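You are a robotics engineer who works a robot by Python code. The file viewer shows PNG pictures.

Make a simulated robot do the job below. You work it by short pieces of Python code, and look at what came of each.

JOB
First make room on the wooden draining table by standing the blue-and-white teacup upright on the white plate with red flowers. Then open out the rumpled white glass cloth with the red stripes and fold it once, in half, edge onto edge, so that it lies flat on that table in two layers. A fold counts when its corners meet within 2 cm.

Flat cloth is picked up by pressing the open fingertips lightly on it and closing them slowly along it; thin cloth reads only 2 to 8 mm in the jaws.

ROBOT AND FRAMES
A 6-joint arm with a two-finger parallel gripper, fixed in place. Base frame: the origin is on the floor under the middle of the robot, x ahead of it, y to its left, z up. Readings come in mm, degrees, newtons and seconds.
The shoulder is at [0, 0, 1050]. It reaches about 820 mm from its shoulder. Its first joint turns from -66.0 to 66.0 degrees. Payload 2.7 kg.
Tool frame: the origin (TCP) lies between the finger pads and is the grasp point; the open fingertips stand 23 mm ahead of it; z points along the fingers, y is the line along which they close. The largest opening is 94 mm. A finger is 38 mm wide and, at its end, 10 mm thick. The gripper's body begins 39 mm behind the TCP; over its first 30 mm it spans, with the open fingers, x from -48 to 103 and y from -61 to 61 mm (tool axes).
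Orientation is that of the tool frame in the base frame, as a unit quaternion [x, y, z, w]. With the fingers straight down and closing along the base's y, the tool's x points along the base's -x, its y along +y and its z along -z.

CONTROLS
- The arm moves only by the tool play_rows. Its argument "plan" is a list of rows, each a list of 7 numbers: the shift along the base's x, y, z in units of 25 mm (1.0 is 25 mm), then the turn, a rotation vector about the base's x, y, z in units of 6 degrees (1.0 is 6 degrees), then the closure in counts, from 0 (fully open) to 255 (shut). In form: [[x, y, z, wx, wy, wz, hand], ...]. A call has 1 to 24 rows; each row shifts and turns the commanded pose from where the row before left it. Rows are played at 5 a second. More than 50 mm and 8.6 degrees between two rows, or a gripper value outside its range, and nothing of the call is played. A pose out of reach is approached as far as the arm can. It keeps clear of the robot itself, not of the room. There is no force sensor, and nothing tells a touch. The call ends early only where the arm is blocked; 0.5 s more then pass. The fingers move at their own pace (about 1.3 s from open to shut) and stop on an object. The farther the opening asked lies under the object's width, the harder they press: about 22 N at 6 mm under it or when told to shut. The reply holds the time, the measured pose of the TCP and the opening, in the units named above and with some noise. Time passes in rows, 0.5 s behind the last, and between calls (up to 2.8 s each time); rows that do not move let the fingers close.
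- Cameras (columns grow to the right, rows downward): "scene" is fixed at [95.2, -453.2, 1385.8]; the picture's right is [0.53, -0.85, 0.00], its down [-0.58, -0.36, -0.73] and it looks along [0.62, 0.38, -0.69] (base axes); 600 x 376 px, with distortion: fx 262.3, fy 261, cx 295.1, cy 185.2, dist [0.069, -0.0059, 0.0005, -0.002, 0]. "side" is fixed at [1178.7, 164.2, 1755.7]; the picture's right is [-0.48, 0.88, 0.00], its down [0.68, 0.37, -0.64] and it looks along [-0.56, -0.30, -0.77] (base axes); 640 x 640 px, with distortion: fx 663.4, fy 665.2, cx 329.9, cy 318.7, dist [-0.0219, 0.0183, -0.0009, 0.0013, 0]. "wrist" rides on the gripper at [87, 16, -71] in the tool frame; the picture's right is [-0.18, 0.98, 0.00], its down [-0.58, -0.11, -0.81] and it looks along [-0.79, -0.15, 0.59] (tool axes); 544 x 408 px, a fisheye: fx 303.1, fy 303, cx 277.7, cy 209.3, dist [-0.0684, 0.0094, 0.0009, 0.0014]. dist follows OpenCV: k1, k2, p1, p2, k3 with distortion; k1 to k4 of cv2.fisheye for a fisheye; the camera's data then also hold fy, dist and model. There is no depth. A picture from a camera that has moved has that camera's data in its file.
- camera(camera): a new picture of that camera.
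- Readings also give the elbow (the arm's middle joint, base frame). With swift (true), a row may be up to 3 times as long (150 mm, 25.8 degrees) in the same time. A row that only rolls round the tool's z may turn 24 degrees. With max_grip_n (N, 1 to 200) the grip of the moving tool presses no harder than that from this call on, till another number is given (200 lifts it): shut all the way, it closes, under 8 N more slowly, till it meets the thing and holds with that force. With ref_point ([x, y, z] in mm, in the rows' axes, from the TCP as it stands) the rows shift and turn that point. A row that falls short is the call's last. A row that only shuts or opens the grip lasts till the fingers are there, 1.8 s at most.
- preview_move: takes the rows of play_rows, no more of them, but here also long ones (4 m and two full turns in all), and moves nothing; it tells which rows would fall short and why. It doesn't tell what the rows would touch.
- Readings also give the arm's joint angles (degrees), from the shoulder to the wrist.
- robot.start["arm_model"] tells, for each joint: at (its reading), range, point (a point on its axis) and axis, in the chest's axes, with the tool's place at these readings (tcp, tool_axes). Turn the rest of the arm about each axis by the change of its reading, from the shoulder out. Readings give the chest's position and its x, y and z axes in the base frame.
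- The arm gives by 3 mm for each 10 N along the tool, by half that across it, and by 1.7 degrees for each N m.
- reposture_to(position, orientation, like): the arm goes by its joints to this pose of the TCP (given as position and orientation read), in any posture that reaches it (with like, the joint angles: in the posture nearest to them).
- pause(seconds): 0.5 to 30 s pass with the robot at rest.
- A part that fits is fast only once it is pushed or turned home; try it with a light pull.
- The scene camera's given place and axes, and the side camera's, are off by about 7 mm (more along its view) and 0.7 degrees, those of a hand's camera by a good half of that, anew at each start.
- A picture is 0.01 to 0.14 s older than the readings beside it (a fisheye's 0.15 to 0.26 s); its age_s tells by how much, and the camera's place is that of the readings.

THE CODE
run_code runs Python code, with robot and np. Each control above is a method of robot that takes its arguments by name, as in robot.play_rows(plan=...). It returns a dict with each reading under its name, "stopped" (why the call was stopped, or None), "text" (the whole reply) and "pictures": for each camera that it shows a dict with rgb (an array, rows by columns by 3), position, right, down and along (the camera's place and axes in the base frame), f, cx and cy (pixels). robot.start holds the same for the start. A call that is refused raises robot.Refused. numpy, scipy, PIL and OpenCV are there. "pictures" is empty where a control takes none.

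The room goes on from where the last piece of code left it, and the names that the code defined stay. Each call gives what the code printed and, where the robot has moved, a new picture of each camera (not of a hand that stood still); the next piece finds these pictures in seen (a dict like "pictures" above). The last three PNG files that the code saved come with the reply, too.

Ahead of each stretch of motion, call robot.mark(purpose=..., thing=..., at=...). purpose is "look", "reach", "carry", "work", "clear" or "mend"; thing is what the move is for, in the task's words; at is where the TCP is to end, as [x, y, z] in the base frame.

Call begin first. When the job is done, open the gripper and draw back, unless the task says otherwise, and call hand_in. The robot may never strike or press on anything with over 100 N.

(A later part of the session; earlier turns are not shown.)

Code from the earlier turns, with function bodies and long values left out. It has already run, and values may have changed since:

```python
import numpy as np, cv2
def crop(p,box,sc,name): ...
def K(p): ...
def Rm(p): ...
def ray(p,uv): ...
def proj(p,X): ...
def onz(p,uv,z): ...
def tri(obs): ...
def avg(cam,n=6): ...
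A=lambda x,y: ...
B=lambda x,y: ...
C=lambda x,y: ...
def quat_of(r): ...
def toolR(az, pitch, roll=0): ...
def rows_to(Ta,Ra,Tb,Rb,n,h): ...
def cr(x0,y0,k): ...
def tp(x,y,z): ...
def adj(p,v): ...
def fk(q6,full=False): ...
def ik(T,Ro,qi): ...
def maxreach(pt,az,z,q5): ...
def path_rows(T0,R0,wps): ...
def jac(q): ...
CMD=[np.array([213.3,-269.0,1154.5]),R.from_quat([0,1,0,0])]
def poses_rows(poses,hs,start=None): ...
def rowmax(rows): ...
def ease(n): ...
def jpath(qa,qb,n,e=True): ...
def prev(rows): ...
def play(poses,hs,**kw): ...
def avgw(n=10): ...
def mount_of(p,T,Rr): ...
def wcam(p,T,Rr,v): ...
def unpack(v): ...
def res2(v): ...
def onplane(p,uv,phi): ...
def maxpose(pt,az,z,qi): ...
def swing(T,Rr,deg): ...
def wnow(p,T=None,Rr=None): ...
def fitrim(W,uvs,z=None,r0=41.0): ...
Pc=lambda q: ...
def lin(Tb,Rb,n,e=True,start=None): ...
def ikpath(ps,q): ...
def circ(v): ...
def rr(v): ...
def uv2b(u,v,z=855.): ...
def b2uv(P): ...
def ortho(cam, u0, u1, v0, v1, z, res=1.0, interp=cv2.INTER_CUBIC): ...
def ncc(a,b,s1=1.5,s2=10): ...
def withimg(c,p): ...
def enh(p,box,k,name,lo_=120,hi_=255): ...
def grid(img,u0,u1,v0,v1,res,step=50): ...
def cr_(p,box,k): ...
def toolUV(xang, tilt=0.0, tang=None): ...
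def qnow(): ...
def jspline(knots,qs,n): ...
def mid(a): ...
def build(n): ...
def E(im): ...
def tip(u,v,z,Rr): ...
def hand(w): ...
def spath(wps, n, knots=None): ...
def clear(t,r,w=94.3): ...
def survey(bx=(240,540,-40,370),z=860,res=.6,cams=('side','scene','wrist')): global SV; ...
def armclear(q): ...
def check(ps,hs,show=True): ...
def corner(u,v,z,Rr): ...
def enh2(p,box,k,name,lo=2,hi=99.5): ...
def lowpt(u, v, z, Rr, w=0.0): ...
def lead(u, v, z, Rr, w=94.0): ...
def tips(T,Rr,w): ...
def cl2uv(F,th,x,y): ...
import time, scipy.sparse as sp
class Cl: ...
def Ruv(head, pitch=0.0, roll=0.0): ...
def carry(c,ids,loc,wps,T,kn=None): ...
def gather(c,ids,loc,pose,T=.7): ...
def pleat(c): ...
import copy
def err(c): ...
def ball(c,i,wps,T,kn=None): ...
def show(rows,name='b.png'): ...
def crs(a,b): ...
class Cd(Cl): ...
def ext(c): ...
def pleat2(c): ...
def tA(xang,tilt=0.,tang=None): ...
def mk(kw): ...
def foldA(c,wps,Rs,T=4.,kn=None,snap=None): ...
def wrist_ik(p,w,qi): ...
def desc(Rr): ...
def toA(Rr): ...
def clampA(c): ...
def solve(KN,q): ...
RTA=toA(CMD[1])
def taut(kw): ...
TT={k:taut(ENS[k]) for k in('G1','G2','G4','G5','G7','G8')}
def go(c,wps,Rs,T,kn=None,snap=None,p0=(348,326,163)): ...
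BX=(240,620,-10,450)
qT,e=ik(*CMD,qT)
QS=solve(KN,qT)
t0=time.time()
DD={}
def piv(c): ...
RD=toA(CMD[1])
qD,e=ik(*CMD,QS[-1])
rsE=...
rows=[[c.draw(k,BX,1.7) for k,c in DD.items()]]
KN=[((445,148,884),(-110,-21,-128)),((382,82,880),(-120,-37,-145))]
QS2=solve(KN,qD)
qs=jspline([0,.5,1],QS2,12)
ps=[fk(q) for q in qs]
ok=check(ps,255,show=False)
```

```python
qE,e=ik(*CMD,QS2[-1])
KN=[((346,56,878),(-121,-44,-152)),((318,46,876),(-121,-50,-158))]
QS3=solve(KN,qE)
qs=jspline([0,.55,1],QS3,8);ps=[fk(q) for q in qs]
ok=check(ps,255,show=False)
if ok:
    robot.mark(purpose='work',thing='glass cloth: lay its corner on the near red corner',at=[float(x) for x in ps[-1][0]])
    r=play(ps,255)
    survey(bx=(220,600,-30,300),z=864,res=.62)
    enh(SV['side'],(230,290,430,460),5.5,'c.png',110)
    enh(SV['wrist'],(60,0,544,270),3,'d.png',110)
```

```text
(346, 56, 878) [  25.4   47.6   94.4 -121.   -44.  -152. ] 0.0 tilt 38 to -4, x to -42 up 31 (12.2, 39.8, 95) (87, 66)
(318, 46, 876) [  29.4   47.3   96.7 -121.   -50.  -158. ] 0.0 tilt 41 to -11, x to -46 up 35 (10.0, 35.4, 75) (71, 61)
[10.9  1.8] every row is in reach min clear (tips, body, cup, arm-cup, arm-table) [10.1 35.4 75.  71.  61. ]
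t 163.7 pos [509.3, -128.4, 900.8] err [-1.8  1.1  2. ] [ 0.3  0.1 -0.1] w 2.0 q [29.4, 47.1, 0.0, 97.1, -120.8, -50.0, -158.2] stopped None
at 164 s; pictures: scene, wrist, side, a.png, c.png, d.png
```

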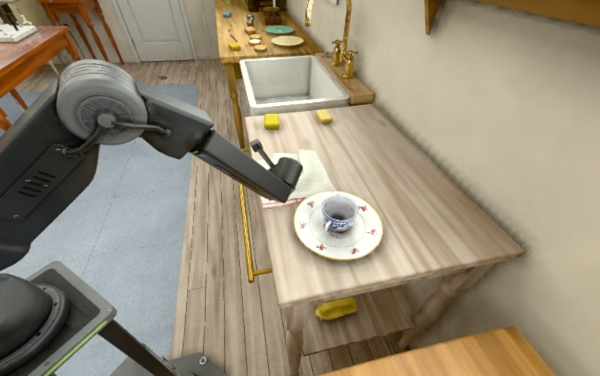

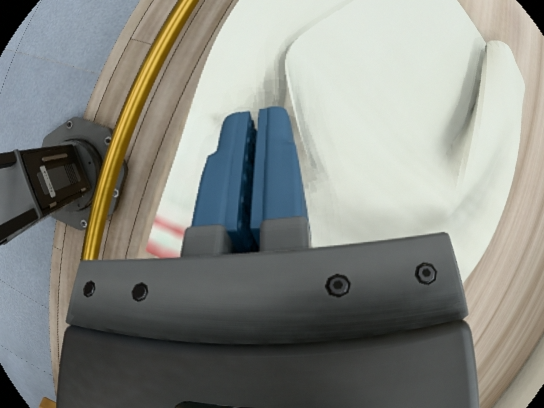

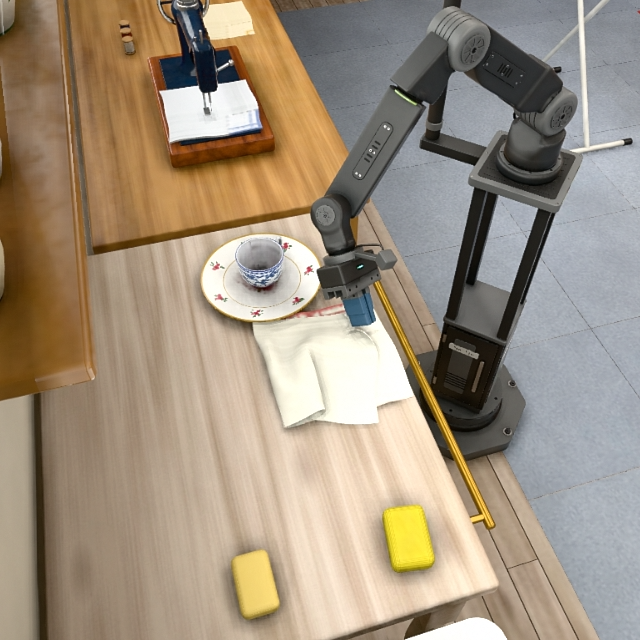

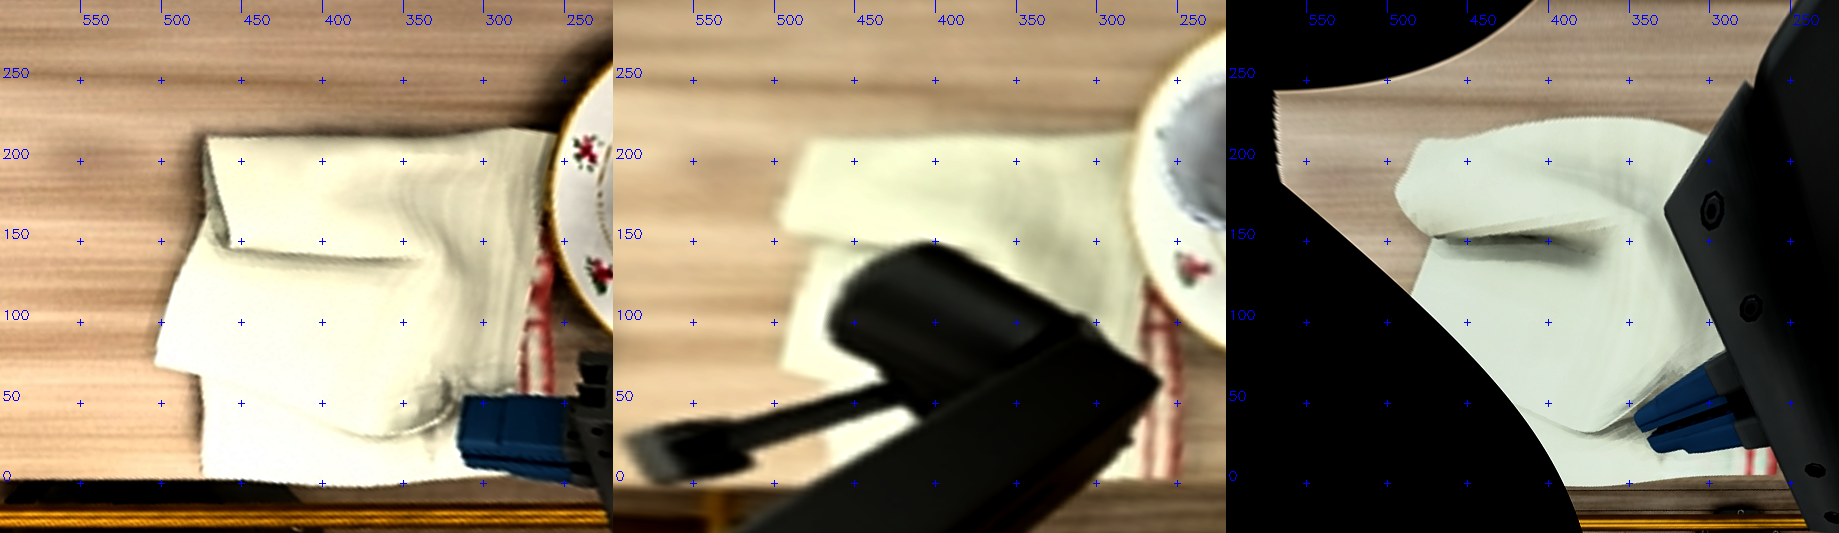

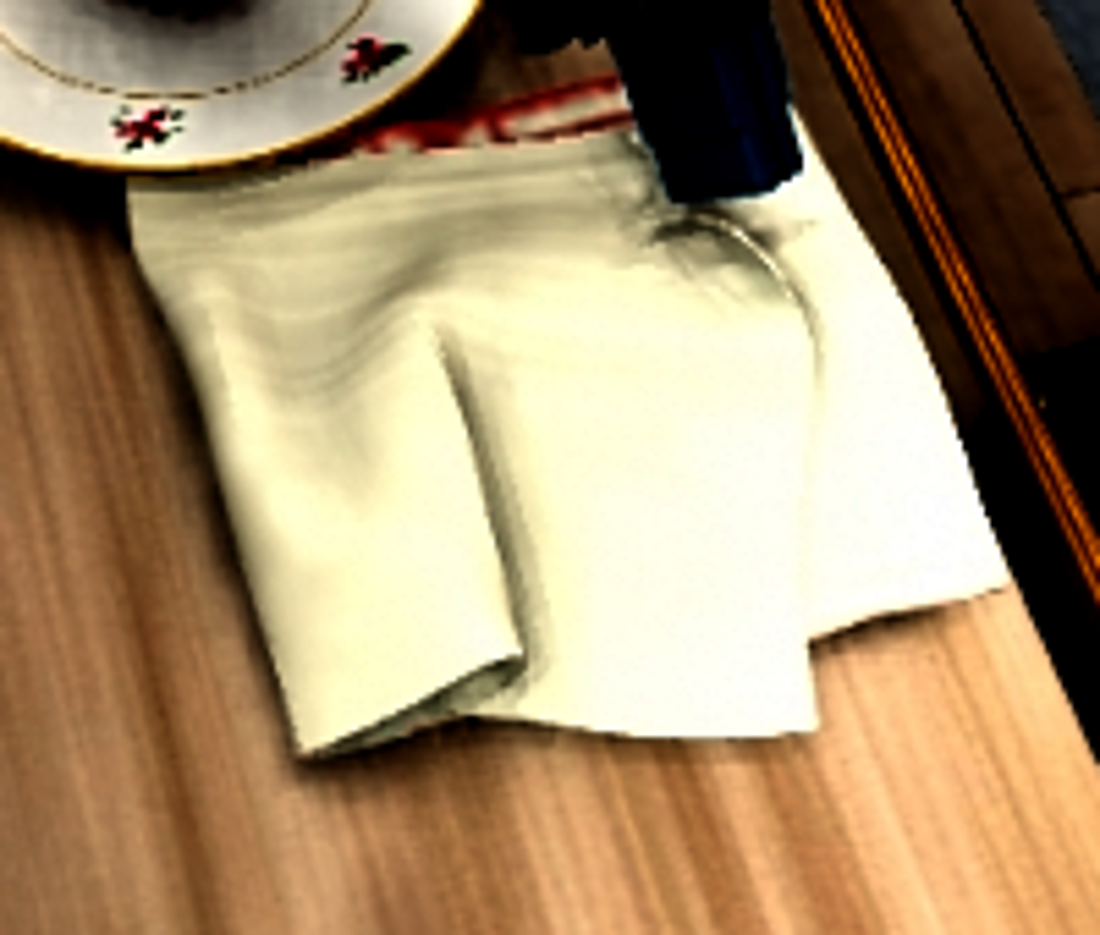

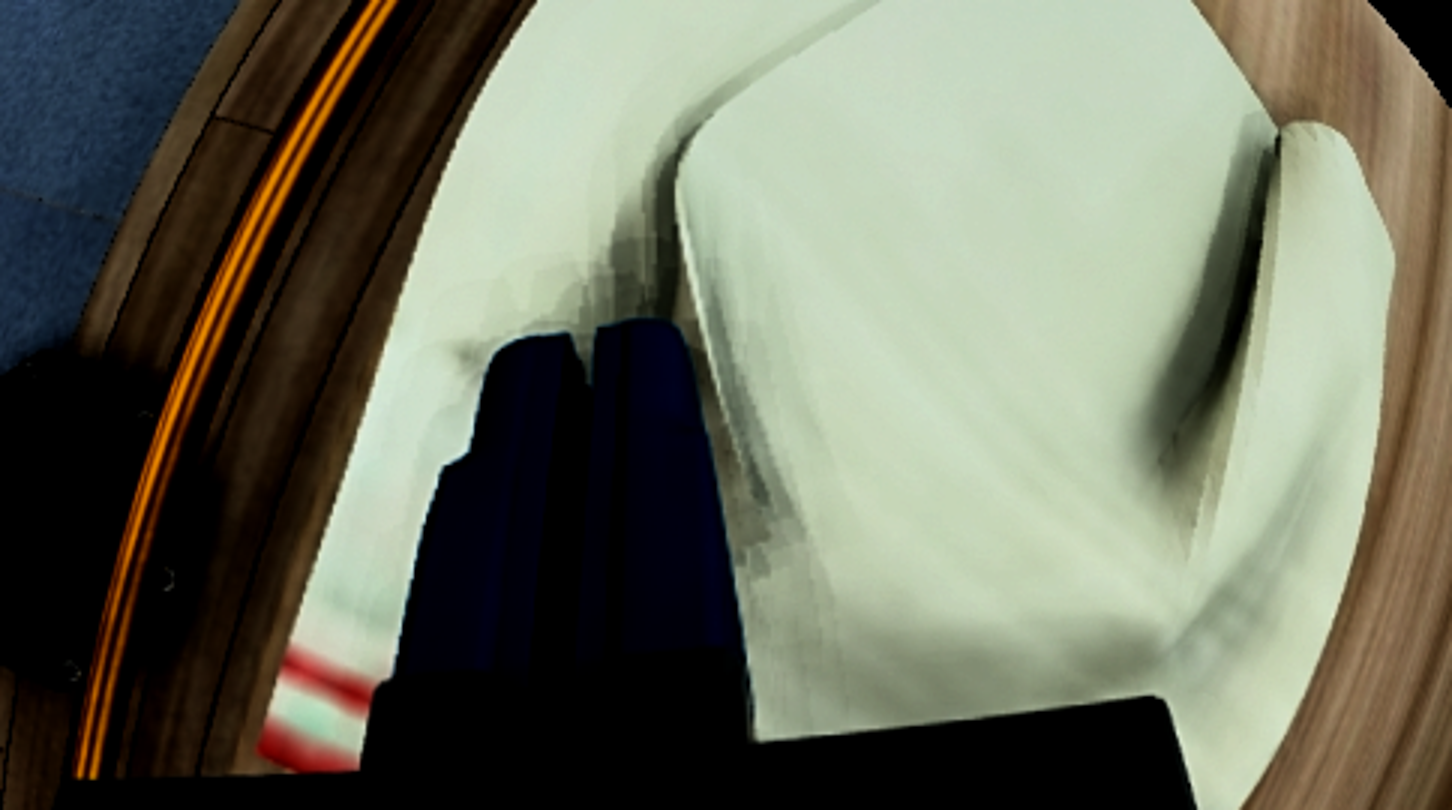

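```python
t0=time.time();qN,e=ik(*CMD,QS3[-1]);RN=toA(CMD[1])
rsR=[RD]+[toA(fk(q)[1]) for q in QS2[1:]+QS3[1:]]
BX=(210,590,-60,290);ims=[];NN={}
for k,mu,muc,f in(('G8',.6,1.0,1),('G8',.9,1.3,.6),('G4',.6,1.,1),('G2',.6,1.,.5),('G5',.7,1.1,.4)):
    c=copy.deepcopy(DD[k]);c.mu,c.muc=mu,muc;c.kb=c.kb*f;c.k=c.k*(.5 if f<1 else 1)
    go(c,[(450,145,22),(386,78,18),(349,52,16),(320,42,14)],rsR,2.6,kn=[0,.3,.62,.83,1],p0=(497,220,28));NN[k,f]=c;ims.append(c.draw('%s %s'%(k,f),BX,1.2));print(c.corners())
show([ims]);print(time.time()-t0)
```

```text
[[288.0, 15.0, 0.0], [504.0, 27.0, 0.0], [311.0, 36.0, 47.0], [518.0, 54.0, 0.0]]
[[288.0, 15.0, 0.0], [504.0, 27.0, 0.0], [311.0, 36.0, 47.0], [524.0, 74.0, 0.0]]
[[288.0, 15.0, 0.0], [504.0, 27.0, 0.0], [311.0, 36.0, 47.0], [515.0, 48.0, 0.0]]
[[288.0, 15.0, 0.0], [504.0, 27.0, 0.0], [311.0, 36.0, 46.0], [524.0, 75.0, 0.0]]
[[288.0, 15.0, 0.0], [504.0, 27.0, 0.0], [311.0, 36.0, 47.0], [516.0, 71.0, 0.0]]
20.26627492904663
at 164 s; pictures: b.png
```

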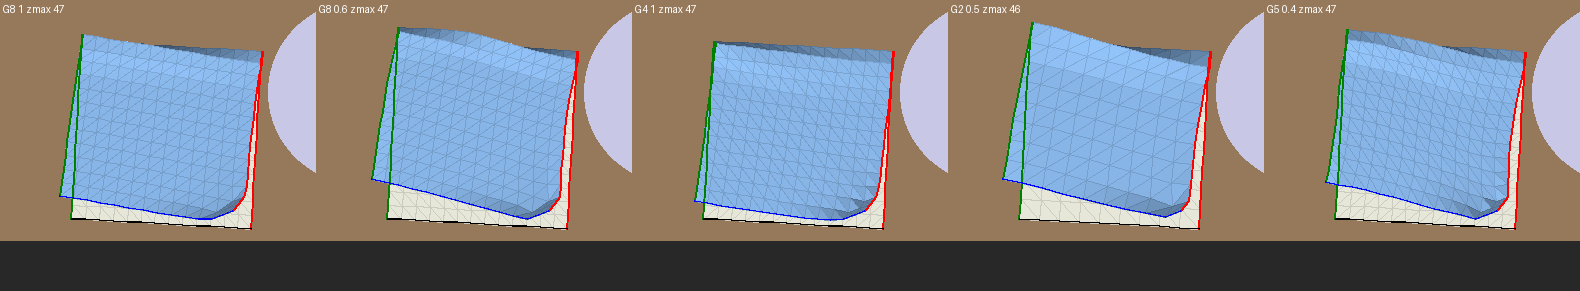

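```python
KN=[((322,28,888),(-121,-48,-158)),((324,7,876),(-123,-46,-156))]
QS4=solve(KN,qN)
qs=jspline([0,.5,1],QS4,6);ps=[fk(q) for q in qs]
print(tips(*ps[-1],26))
ok=check(ps,255,show=False)
if ok:
    robot.mark(purpose='work',thing='glass cloth: lay its corner down at the near edge',at=[float(x) for x in ps[-1][0]])
    r=play(ps,255)
    survey(bx=(220,560,-60,280),z=864,res=.55)
    enh(SV['wrist'],(60,0,544,270),3,'d.png',90)
```

```text
(322, 28, 888) [  27.9   43.4  101.1 -121.   -48.  -158. ] 0.0 tilt 39 to -10, x to -46 up 34 (22.1, 48.6, 94) (94, 74)
(324, 7, 876) [  26.3   42.9  103.8 -123.   -46.  -156. ] 0.0 tilt 37 to -14, x to -45 up 33 (10.7, 41.5, 111) (107, 65)
[[314.   0. 867.]
 [337. -22. 888.]
 [308.  -7. 865.]
 [331. -30. 885.]
 [328.  21. 874.]
 [351.  -1. 895.]
 [334.  29. 877.]
 [356.   7. 897.]]
[9.5 1.3] every row is in reach min clear (tips, body, cup, arm-cup, arm-table) [11.  41.5 82.  80.  65. ]
t 165.1 pos [488.5, -97.3, 900.3] err [-0.7 -0.5  1. ] [-0.1 -0.2  0. ] w 2.0 q [26.3, 42.6, 0.0, 104.1, -122.8, -45.8, -156.3] stopped None
at 165 s; pictures: scene, wrist, side, a.png, d.png
```

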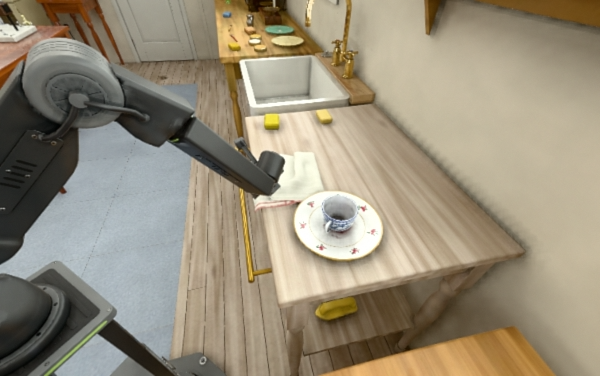

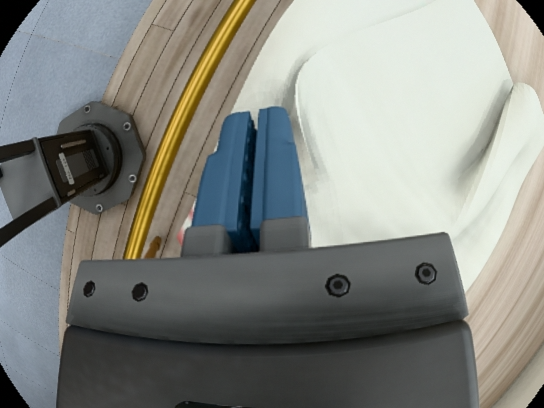

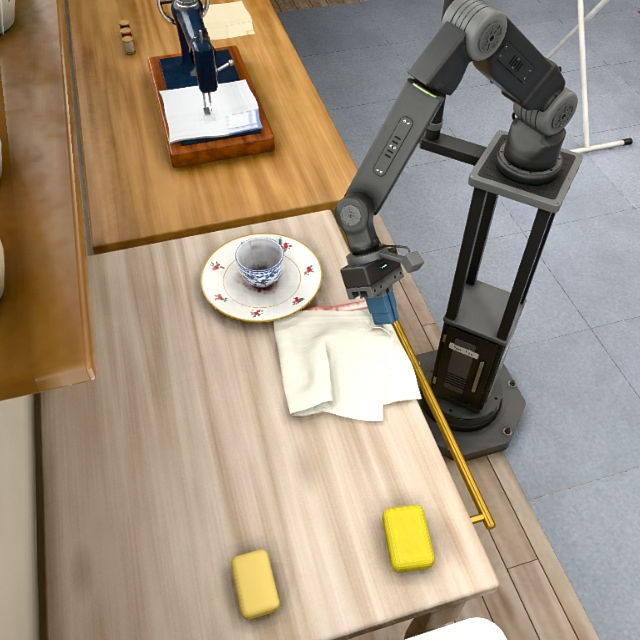

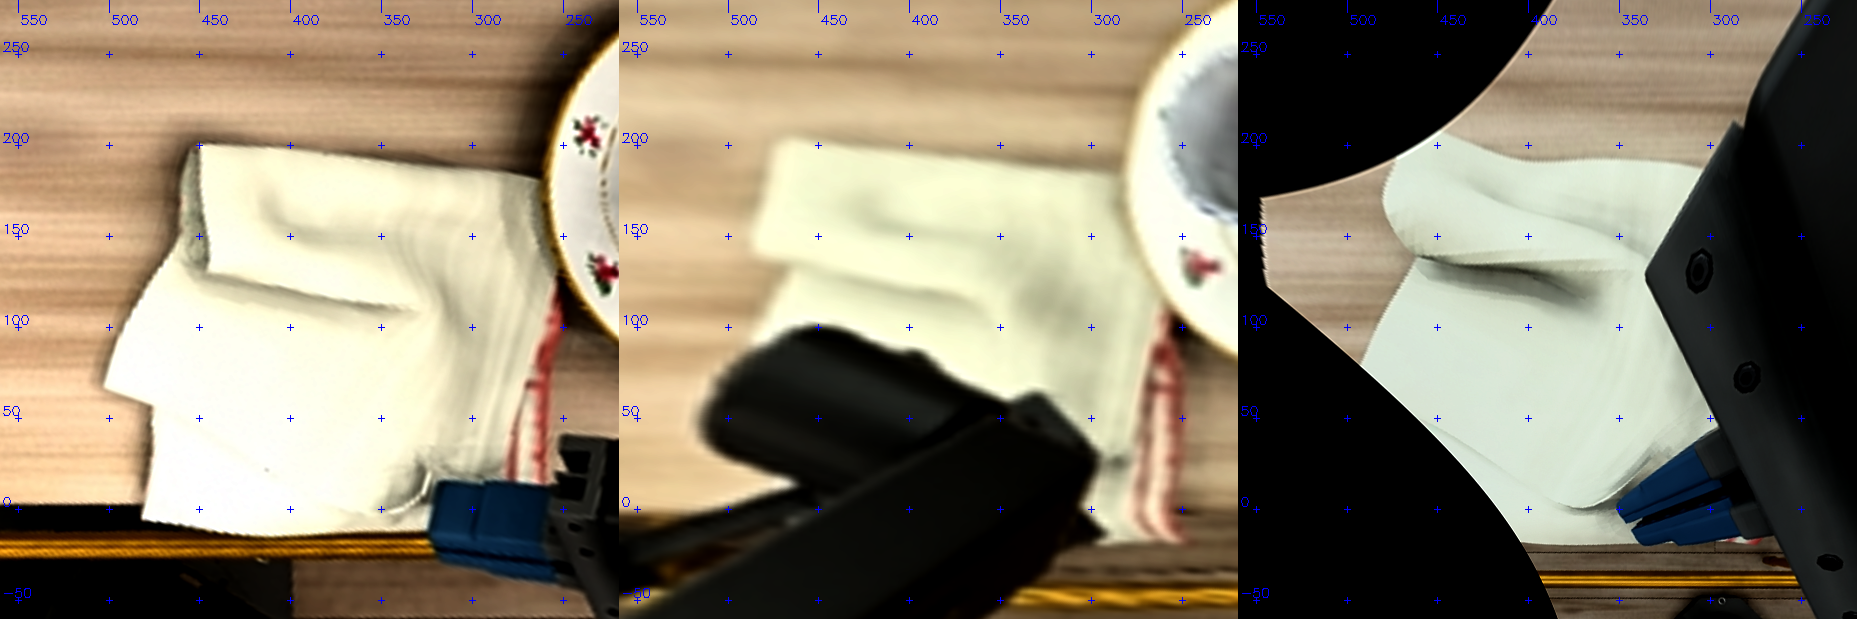

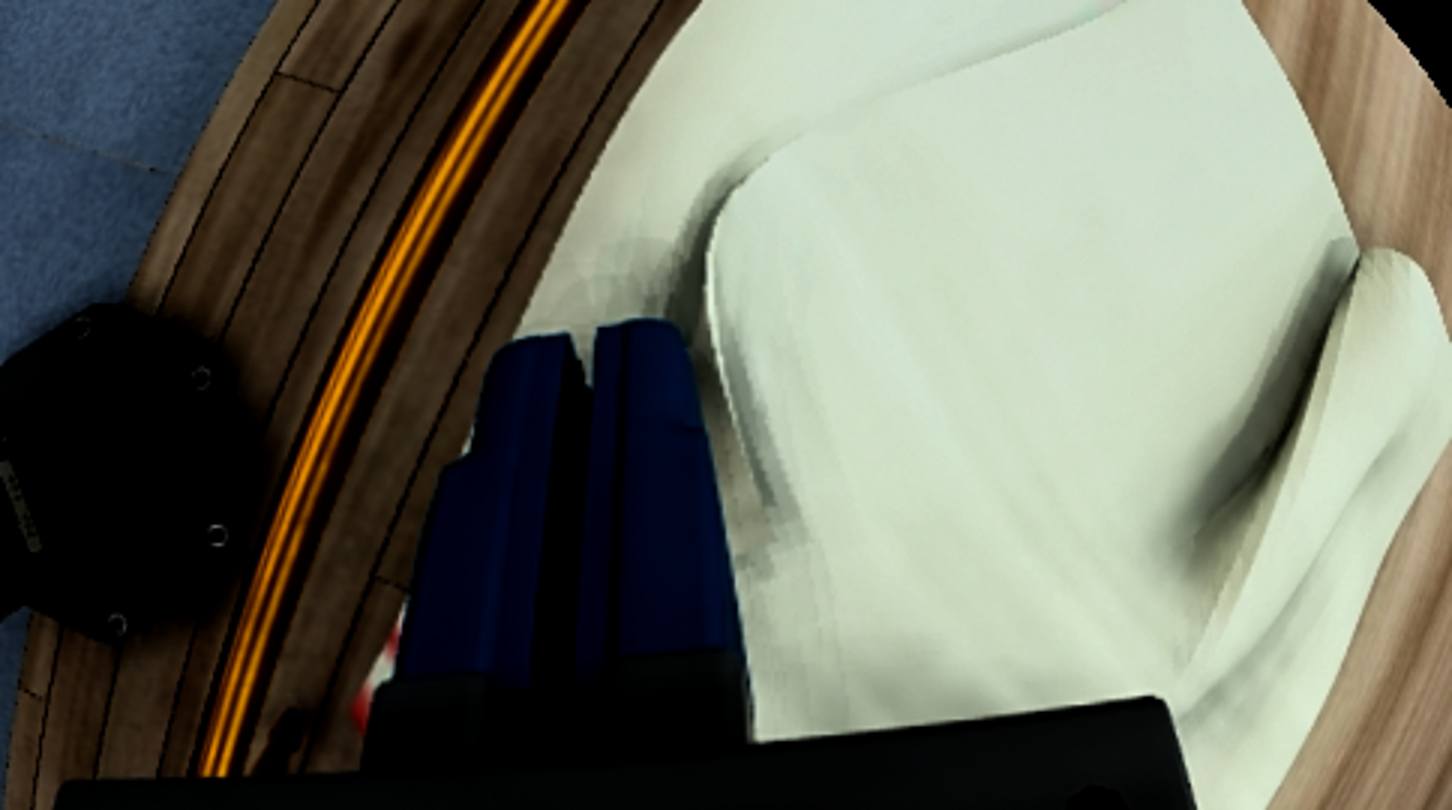

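```python
a=(CMD[0].copy(),CMD[1]);qN,e=ik(*CMD,QS4[-1])
KN=[((318,12,915),(-122,-44,-156))]
QS5=solve(KN,qN)
qs=jspline([0,1],QS5,4);ps=[a]+[fk(q) for q in qs];hs=[hand(20)]+[hand(26)]*4
ok=check(ps,hs,show=False)
if ok:
    robot.mark(purpose='clear',thing='glass cloth: let go of its corner',at=[float(x) for x in ps[-1][0]])
    r=play(ps,hs)
    survey(bx=(220,560,-60,280),z=864,res=.55)
    enh(SV['side'],(260,280,440,440),6,'c.png',110)
    enh(SV['wrist'],(60,0,544,270),3,'d.png',90)
```

```text
(318, 12, 915) [  26.7   36.4  107.1 -122.   -44.  -156. ] 0.0 tilt 37 to -6, x to -45 up 30 (49.3, 77.1, 120) (125, 104)
[9.9 1.2] every row is in reach min clear (tips, body, cup, arm-cup, arm-table) [  8.3  41.5 111.  107.   65. ]
t 167.4 pos [485.4, -102.2, 938.6] err [-1.7  1.   0.8] [ 0.3 -0.2 -0.1] w 26.3 q [26.8, 36.1, 0.0, 107.5, -121.6, -44.0, -156.5] stopped None
at 167 s; pictures: scene, wrist, side, a.png, c.png, d.png
```

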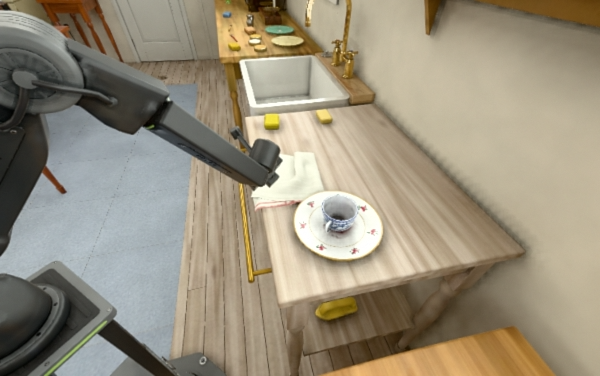

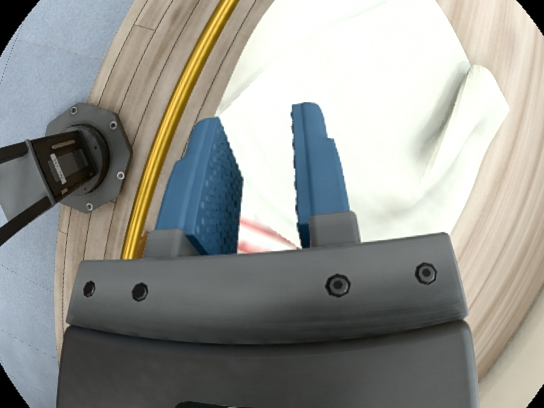

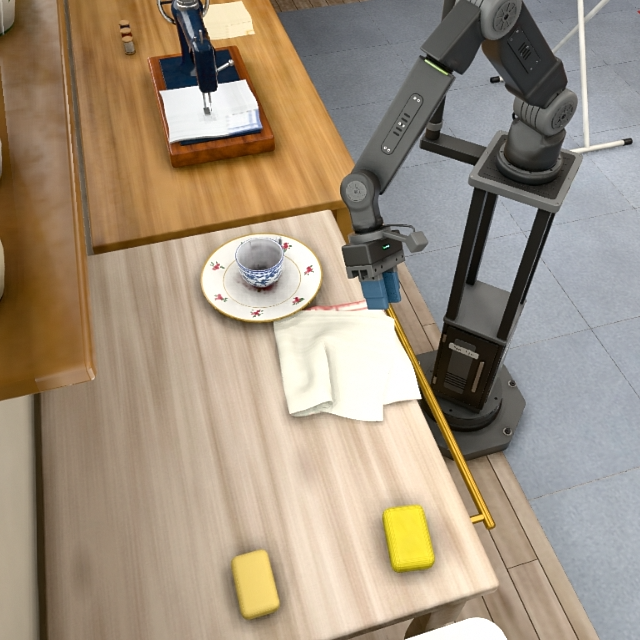

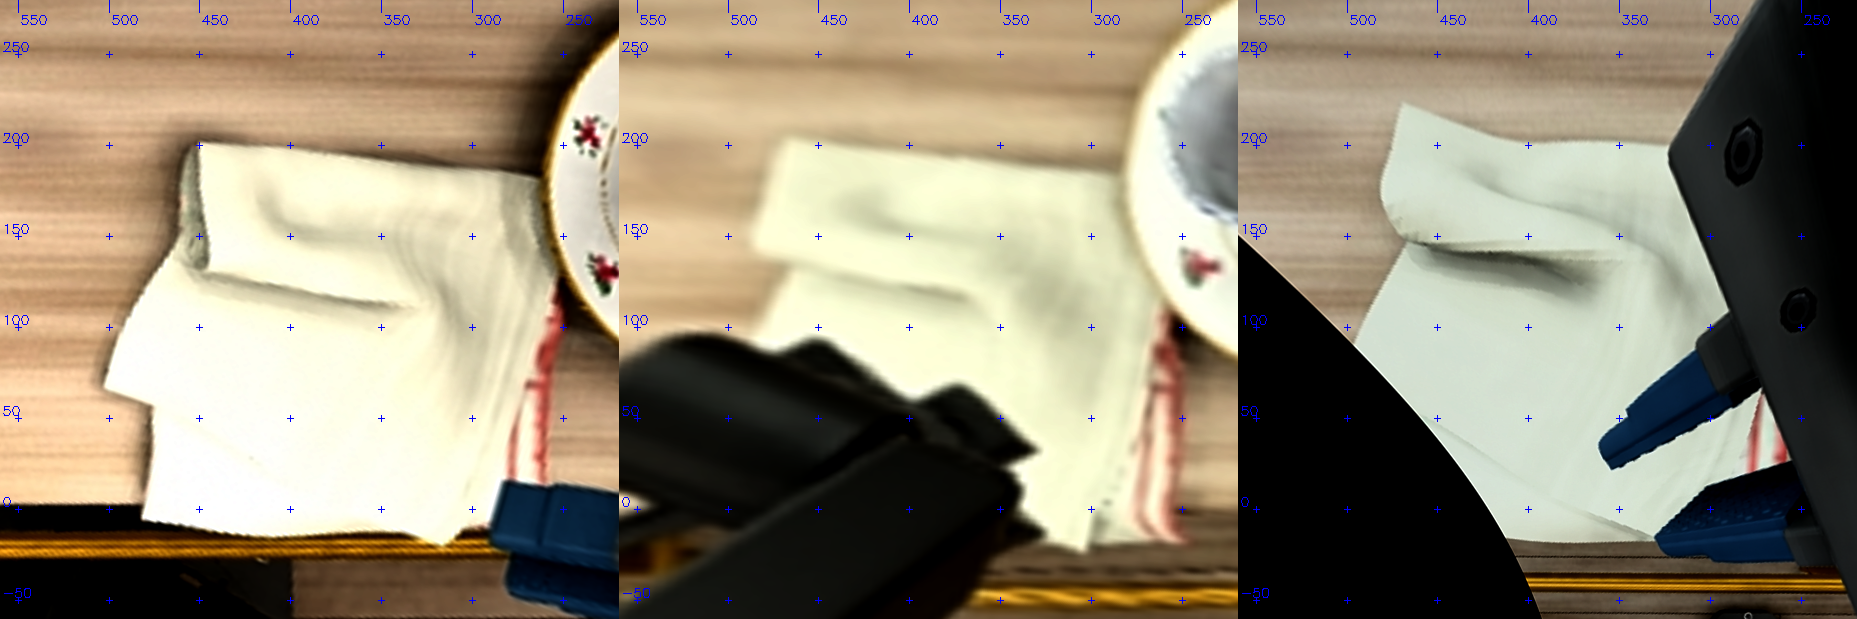

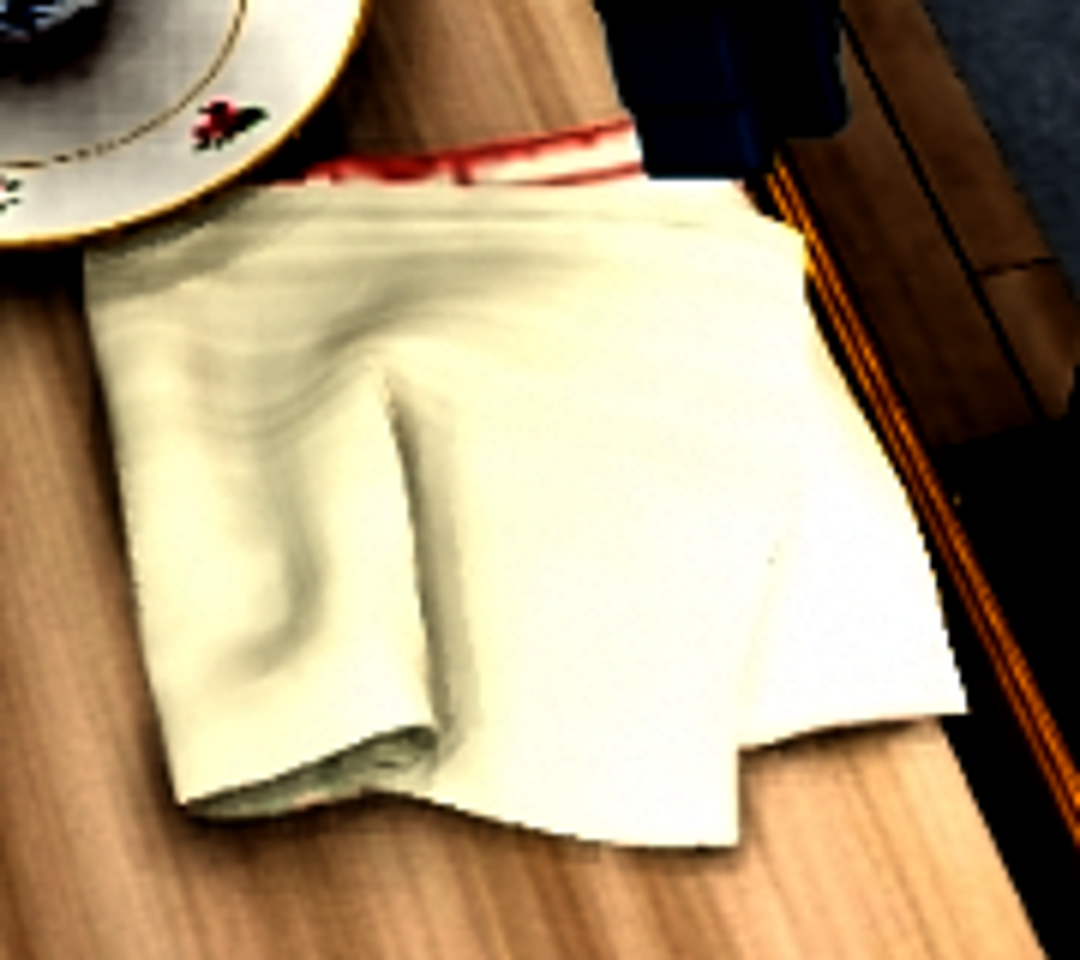

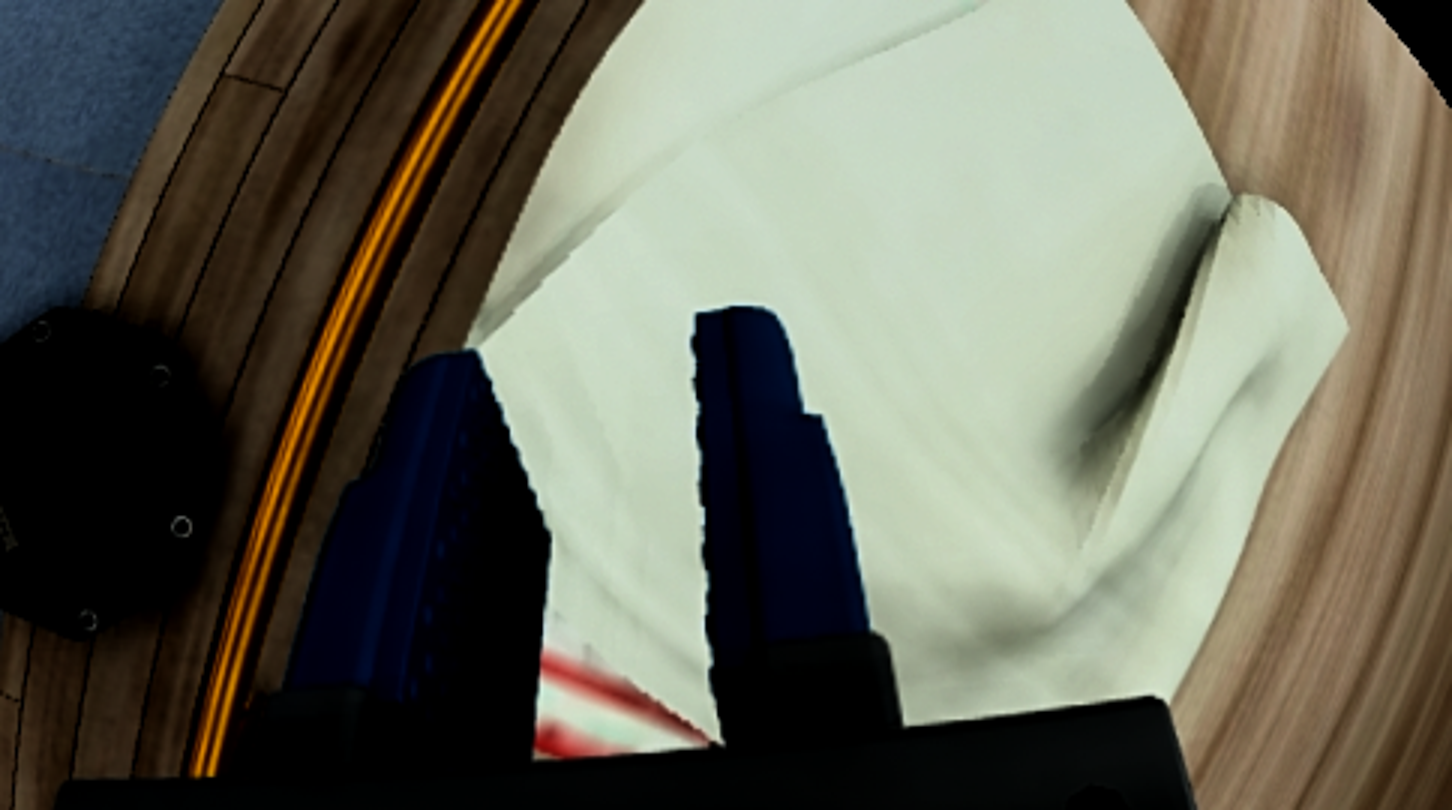

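```python
SVA=dict(SV)
RB2=toolUV(5,28,5);w=corner(483,81,893,RB2)
qN,e=ik(*CMD,QS5[-1]);qB,e=ik(*w,np.array([10,55,70,-125,-35,-120.]));print(qB,e)
qm,e=ik(*corner(400,45,922,toolUV(-20,32,-5)),(qN+qB)/2);print(qm,e)
qs=jspline([0,.5,1],[qN,qm,qB],10);ps=[fk(q) for q in qs];hs=[hand(29)]*10
ok=check(ps,hs,show=False)
if ok:
    robot.mark(purpose='reach',thing='glass cloth: its second corner',at=[float(x) for x in corner(483,81,860,RB2)[0]])
    r=play(ps,hs)
    survey(bx=(400,560,-30,220),z=861,res=.3)
    enh(SV['wrist'],(60,0,544,270),3,'d.png',90)
```

```text
[  11.9   63.    53.4 -150.8  -49.3  -68.4] 3.6502336310261907e-13
[  18.3   45.2   84.7 -136.8  -46.  -112.9] 4.386817498620769e-12
[20.6  5.4] every row is in reach min clear (tips, body, cup, arm-cup, arm-table) [ 36.   83.3 128.  133.   95. ]
t 170.0 pos [663.6, -30.6, 922.8] err [-1.6  1.7  0.6] [-0.   0.2 -0. ] w 28.9 q [11.8, 62.9, 0.0, 53.6, -151.0, -49.2, -68.1] stopped None
at 170 s; pictures: scene, wrist, side, a.png, d.png
```

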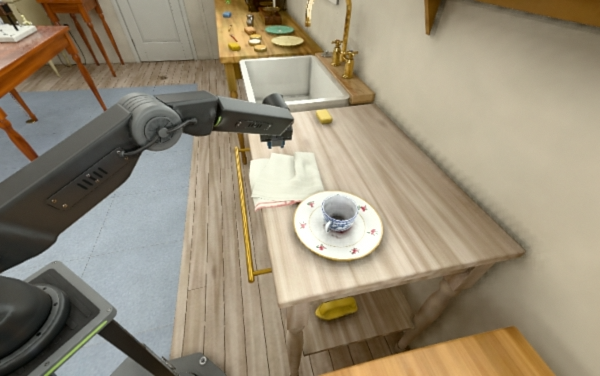

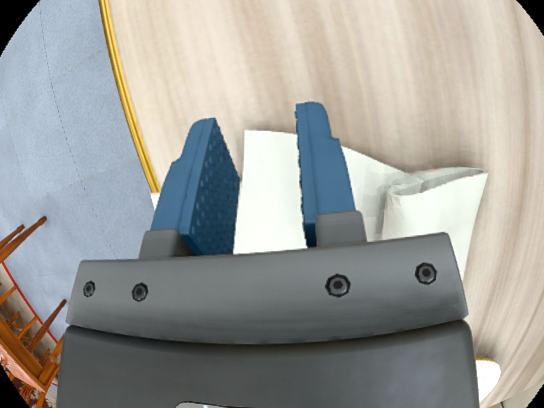

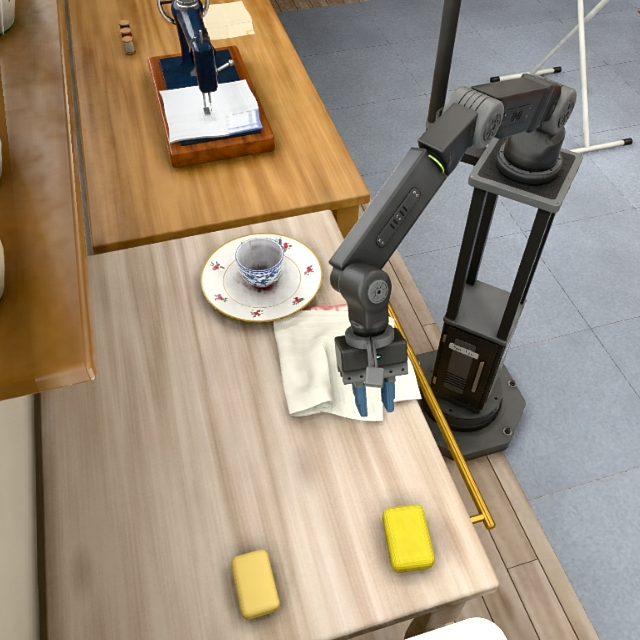

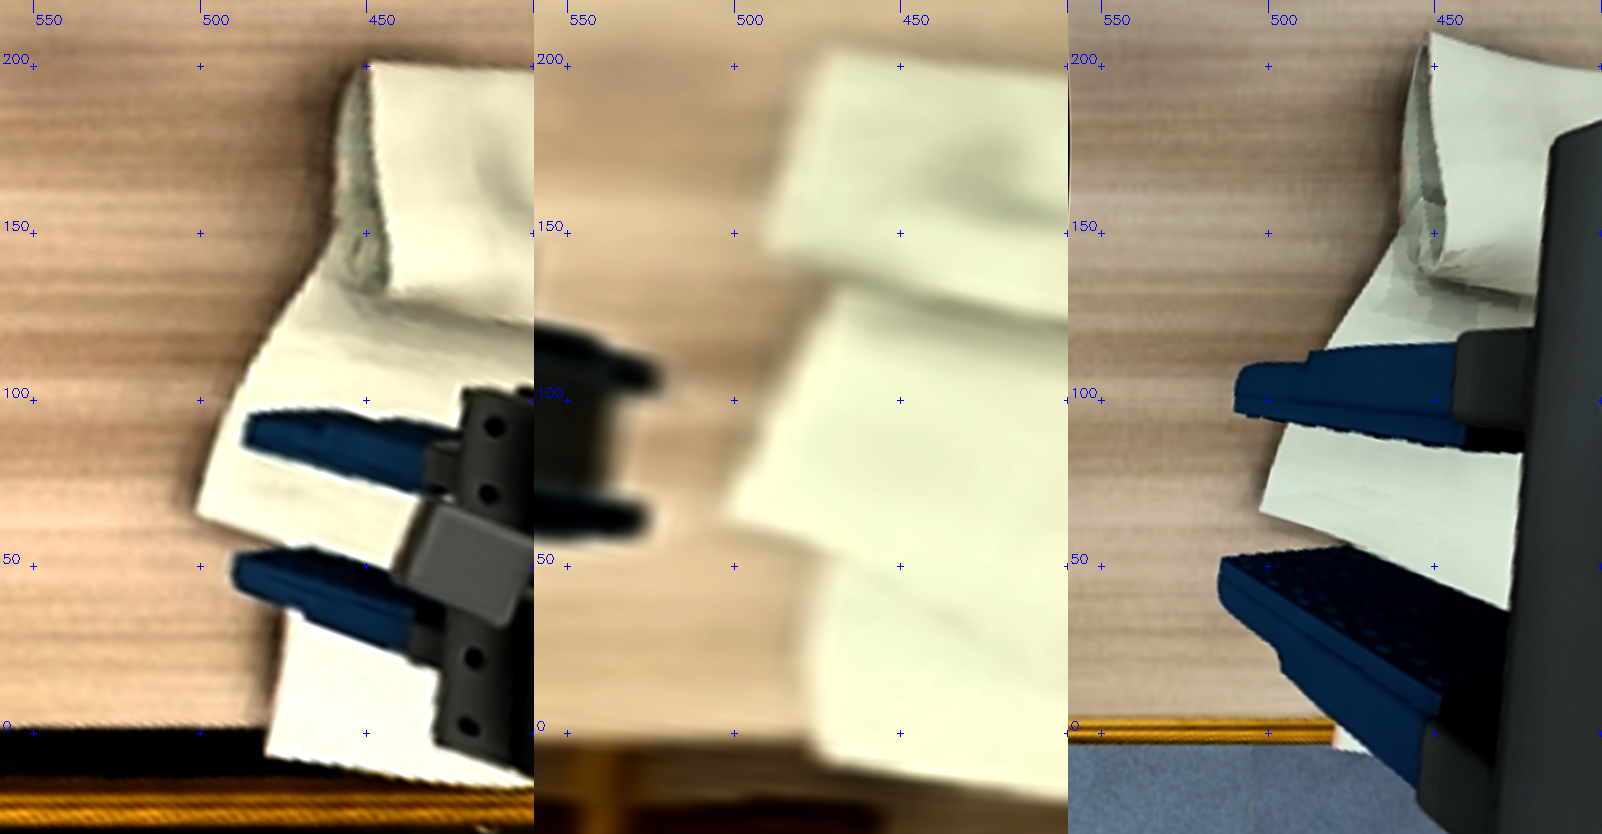

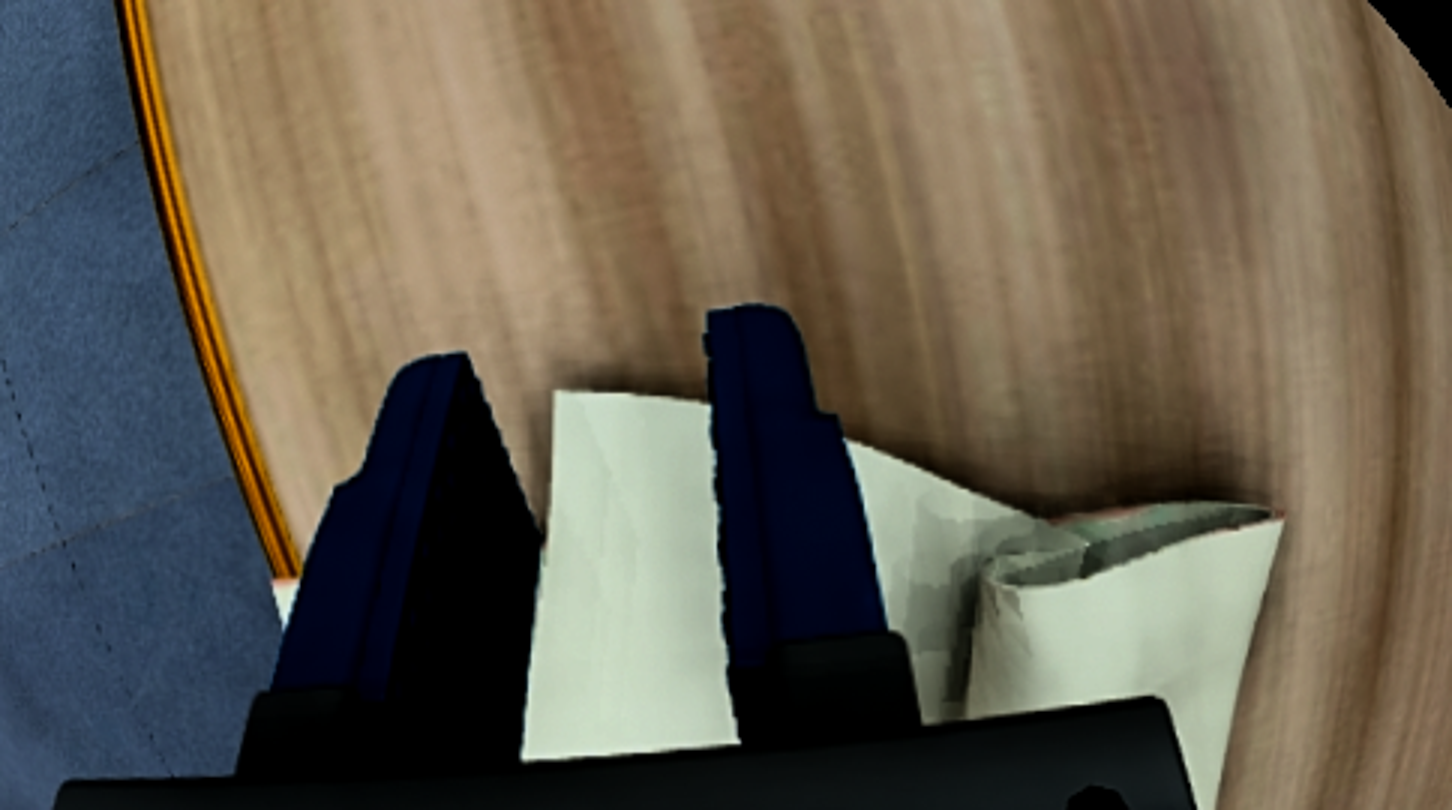

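```python
RB2=toolUV(8,29,8);PB=corner(479.5,85,859.8,RB2)
ps=lin(*PB,5);hs=[hand(32)]*5
qB,e=ik(*PB,qB);print(qB,e)
if check(ps,hs,show=False):
    robot.mark(purpose='reach',thing='glass cloth: pinch its second corner',at=[float(x) for x in PB[0]])
    r=play(ps+[PB]*5,hs+[hand(24),hand(16),hand(8),255,255])
    W2=wnow(avgw(6)[0]);enh(W2,(100,0,544,270),3,'d.png',60)
    w1=corner(470,84,900,toolUV(6,31,8));w2=corner(452,72,950,toolUV(2,34,8));w3=corner(446,52,968,toolUV(-2,36,8))
    ps=spath([w1,w2,w3],10,[0,.35,.72,1])
    if r['width']>1.2 and check(ps,255):
        robot.mark(purpose='work',thing='glass cloth: lift the second corner to pull the pleat out',at=[float(x) for x in w3[0]])
        r=play(ps,255)
    survey(bx=(220,560,-60,280),z=864,res=.55)
```

```text
[  12.3   65.1   56.2 -147.8  -43.6  -69.9] 4.897608879541399e-13
[8.2 0.8] every row is in reach min clear (tips, body, cup, arm-cup, arm-table) [  2.8  49.1 212.  153.   61. ]
t 174.0 pos [664.5, -37.6, 891.8] err [-0.8  0.5  2.7] [ 0.1 -0.1 -0.2] w 0.0 q [12.3, 64.8, 0.0, 56.3, -147.8, -43.6, -69.6] stopped None
at 174 s; pictures: scene, wrist, side, d.png, a.png
```

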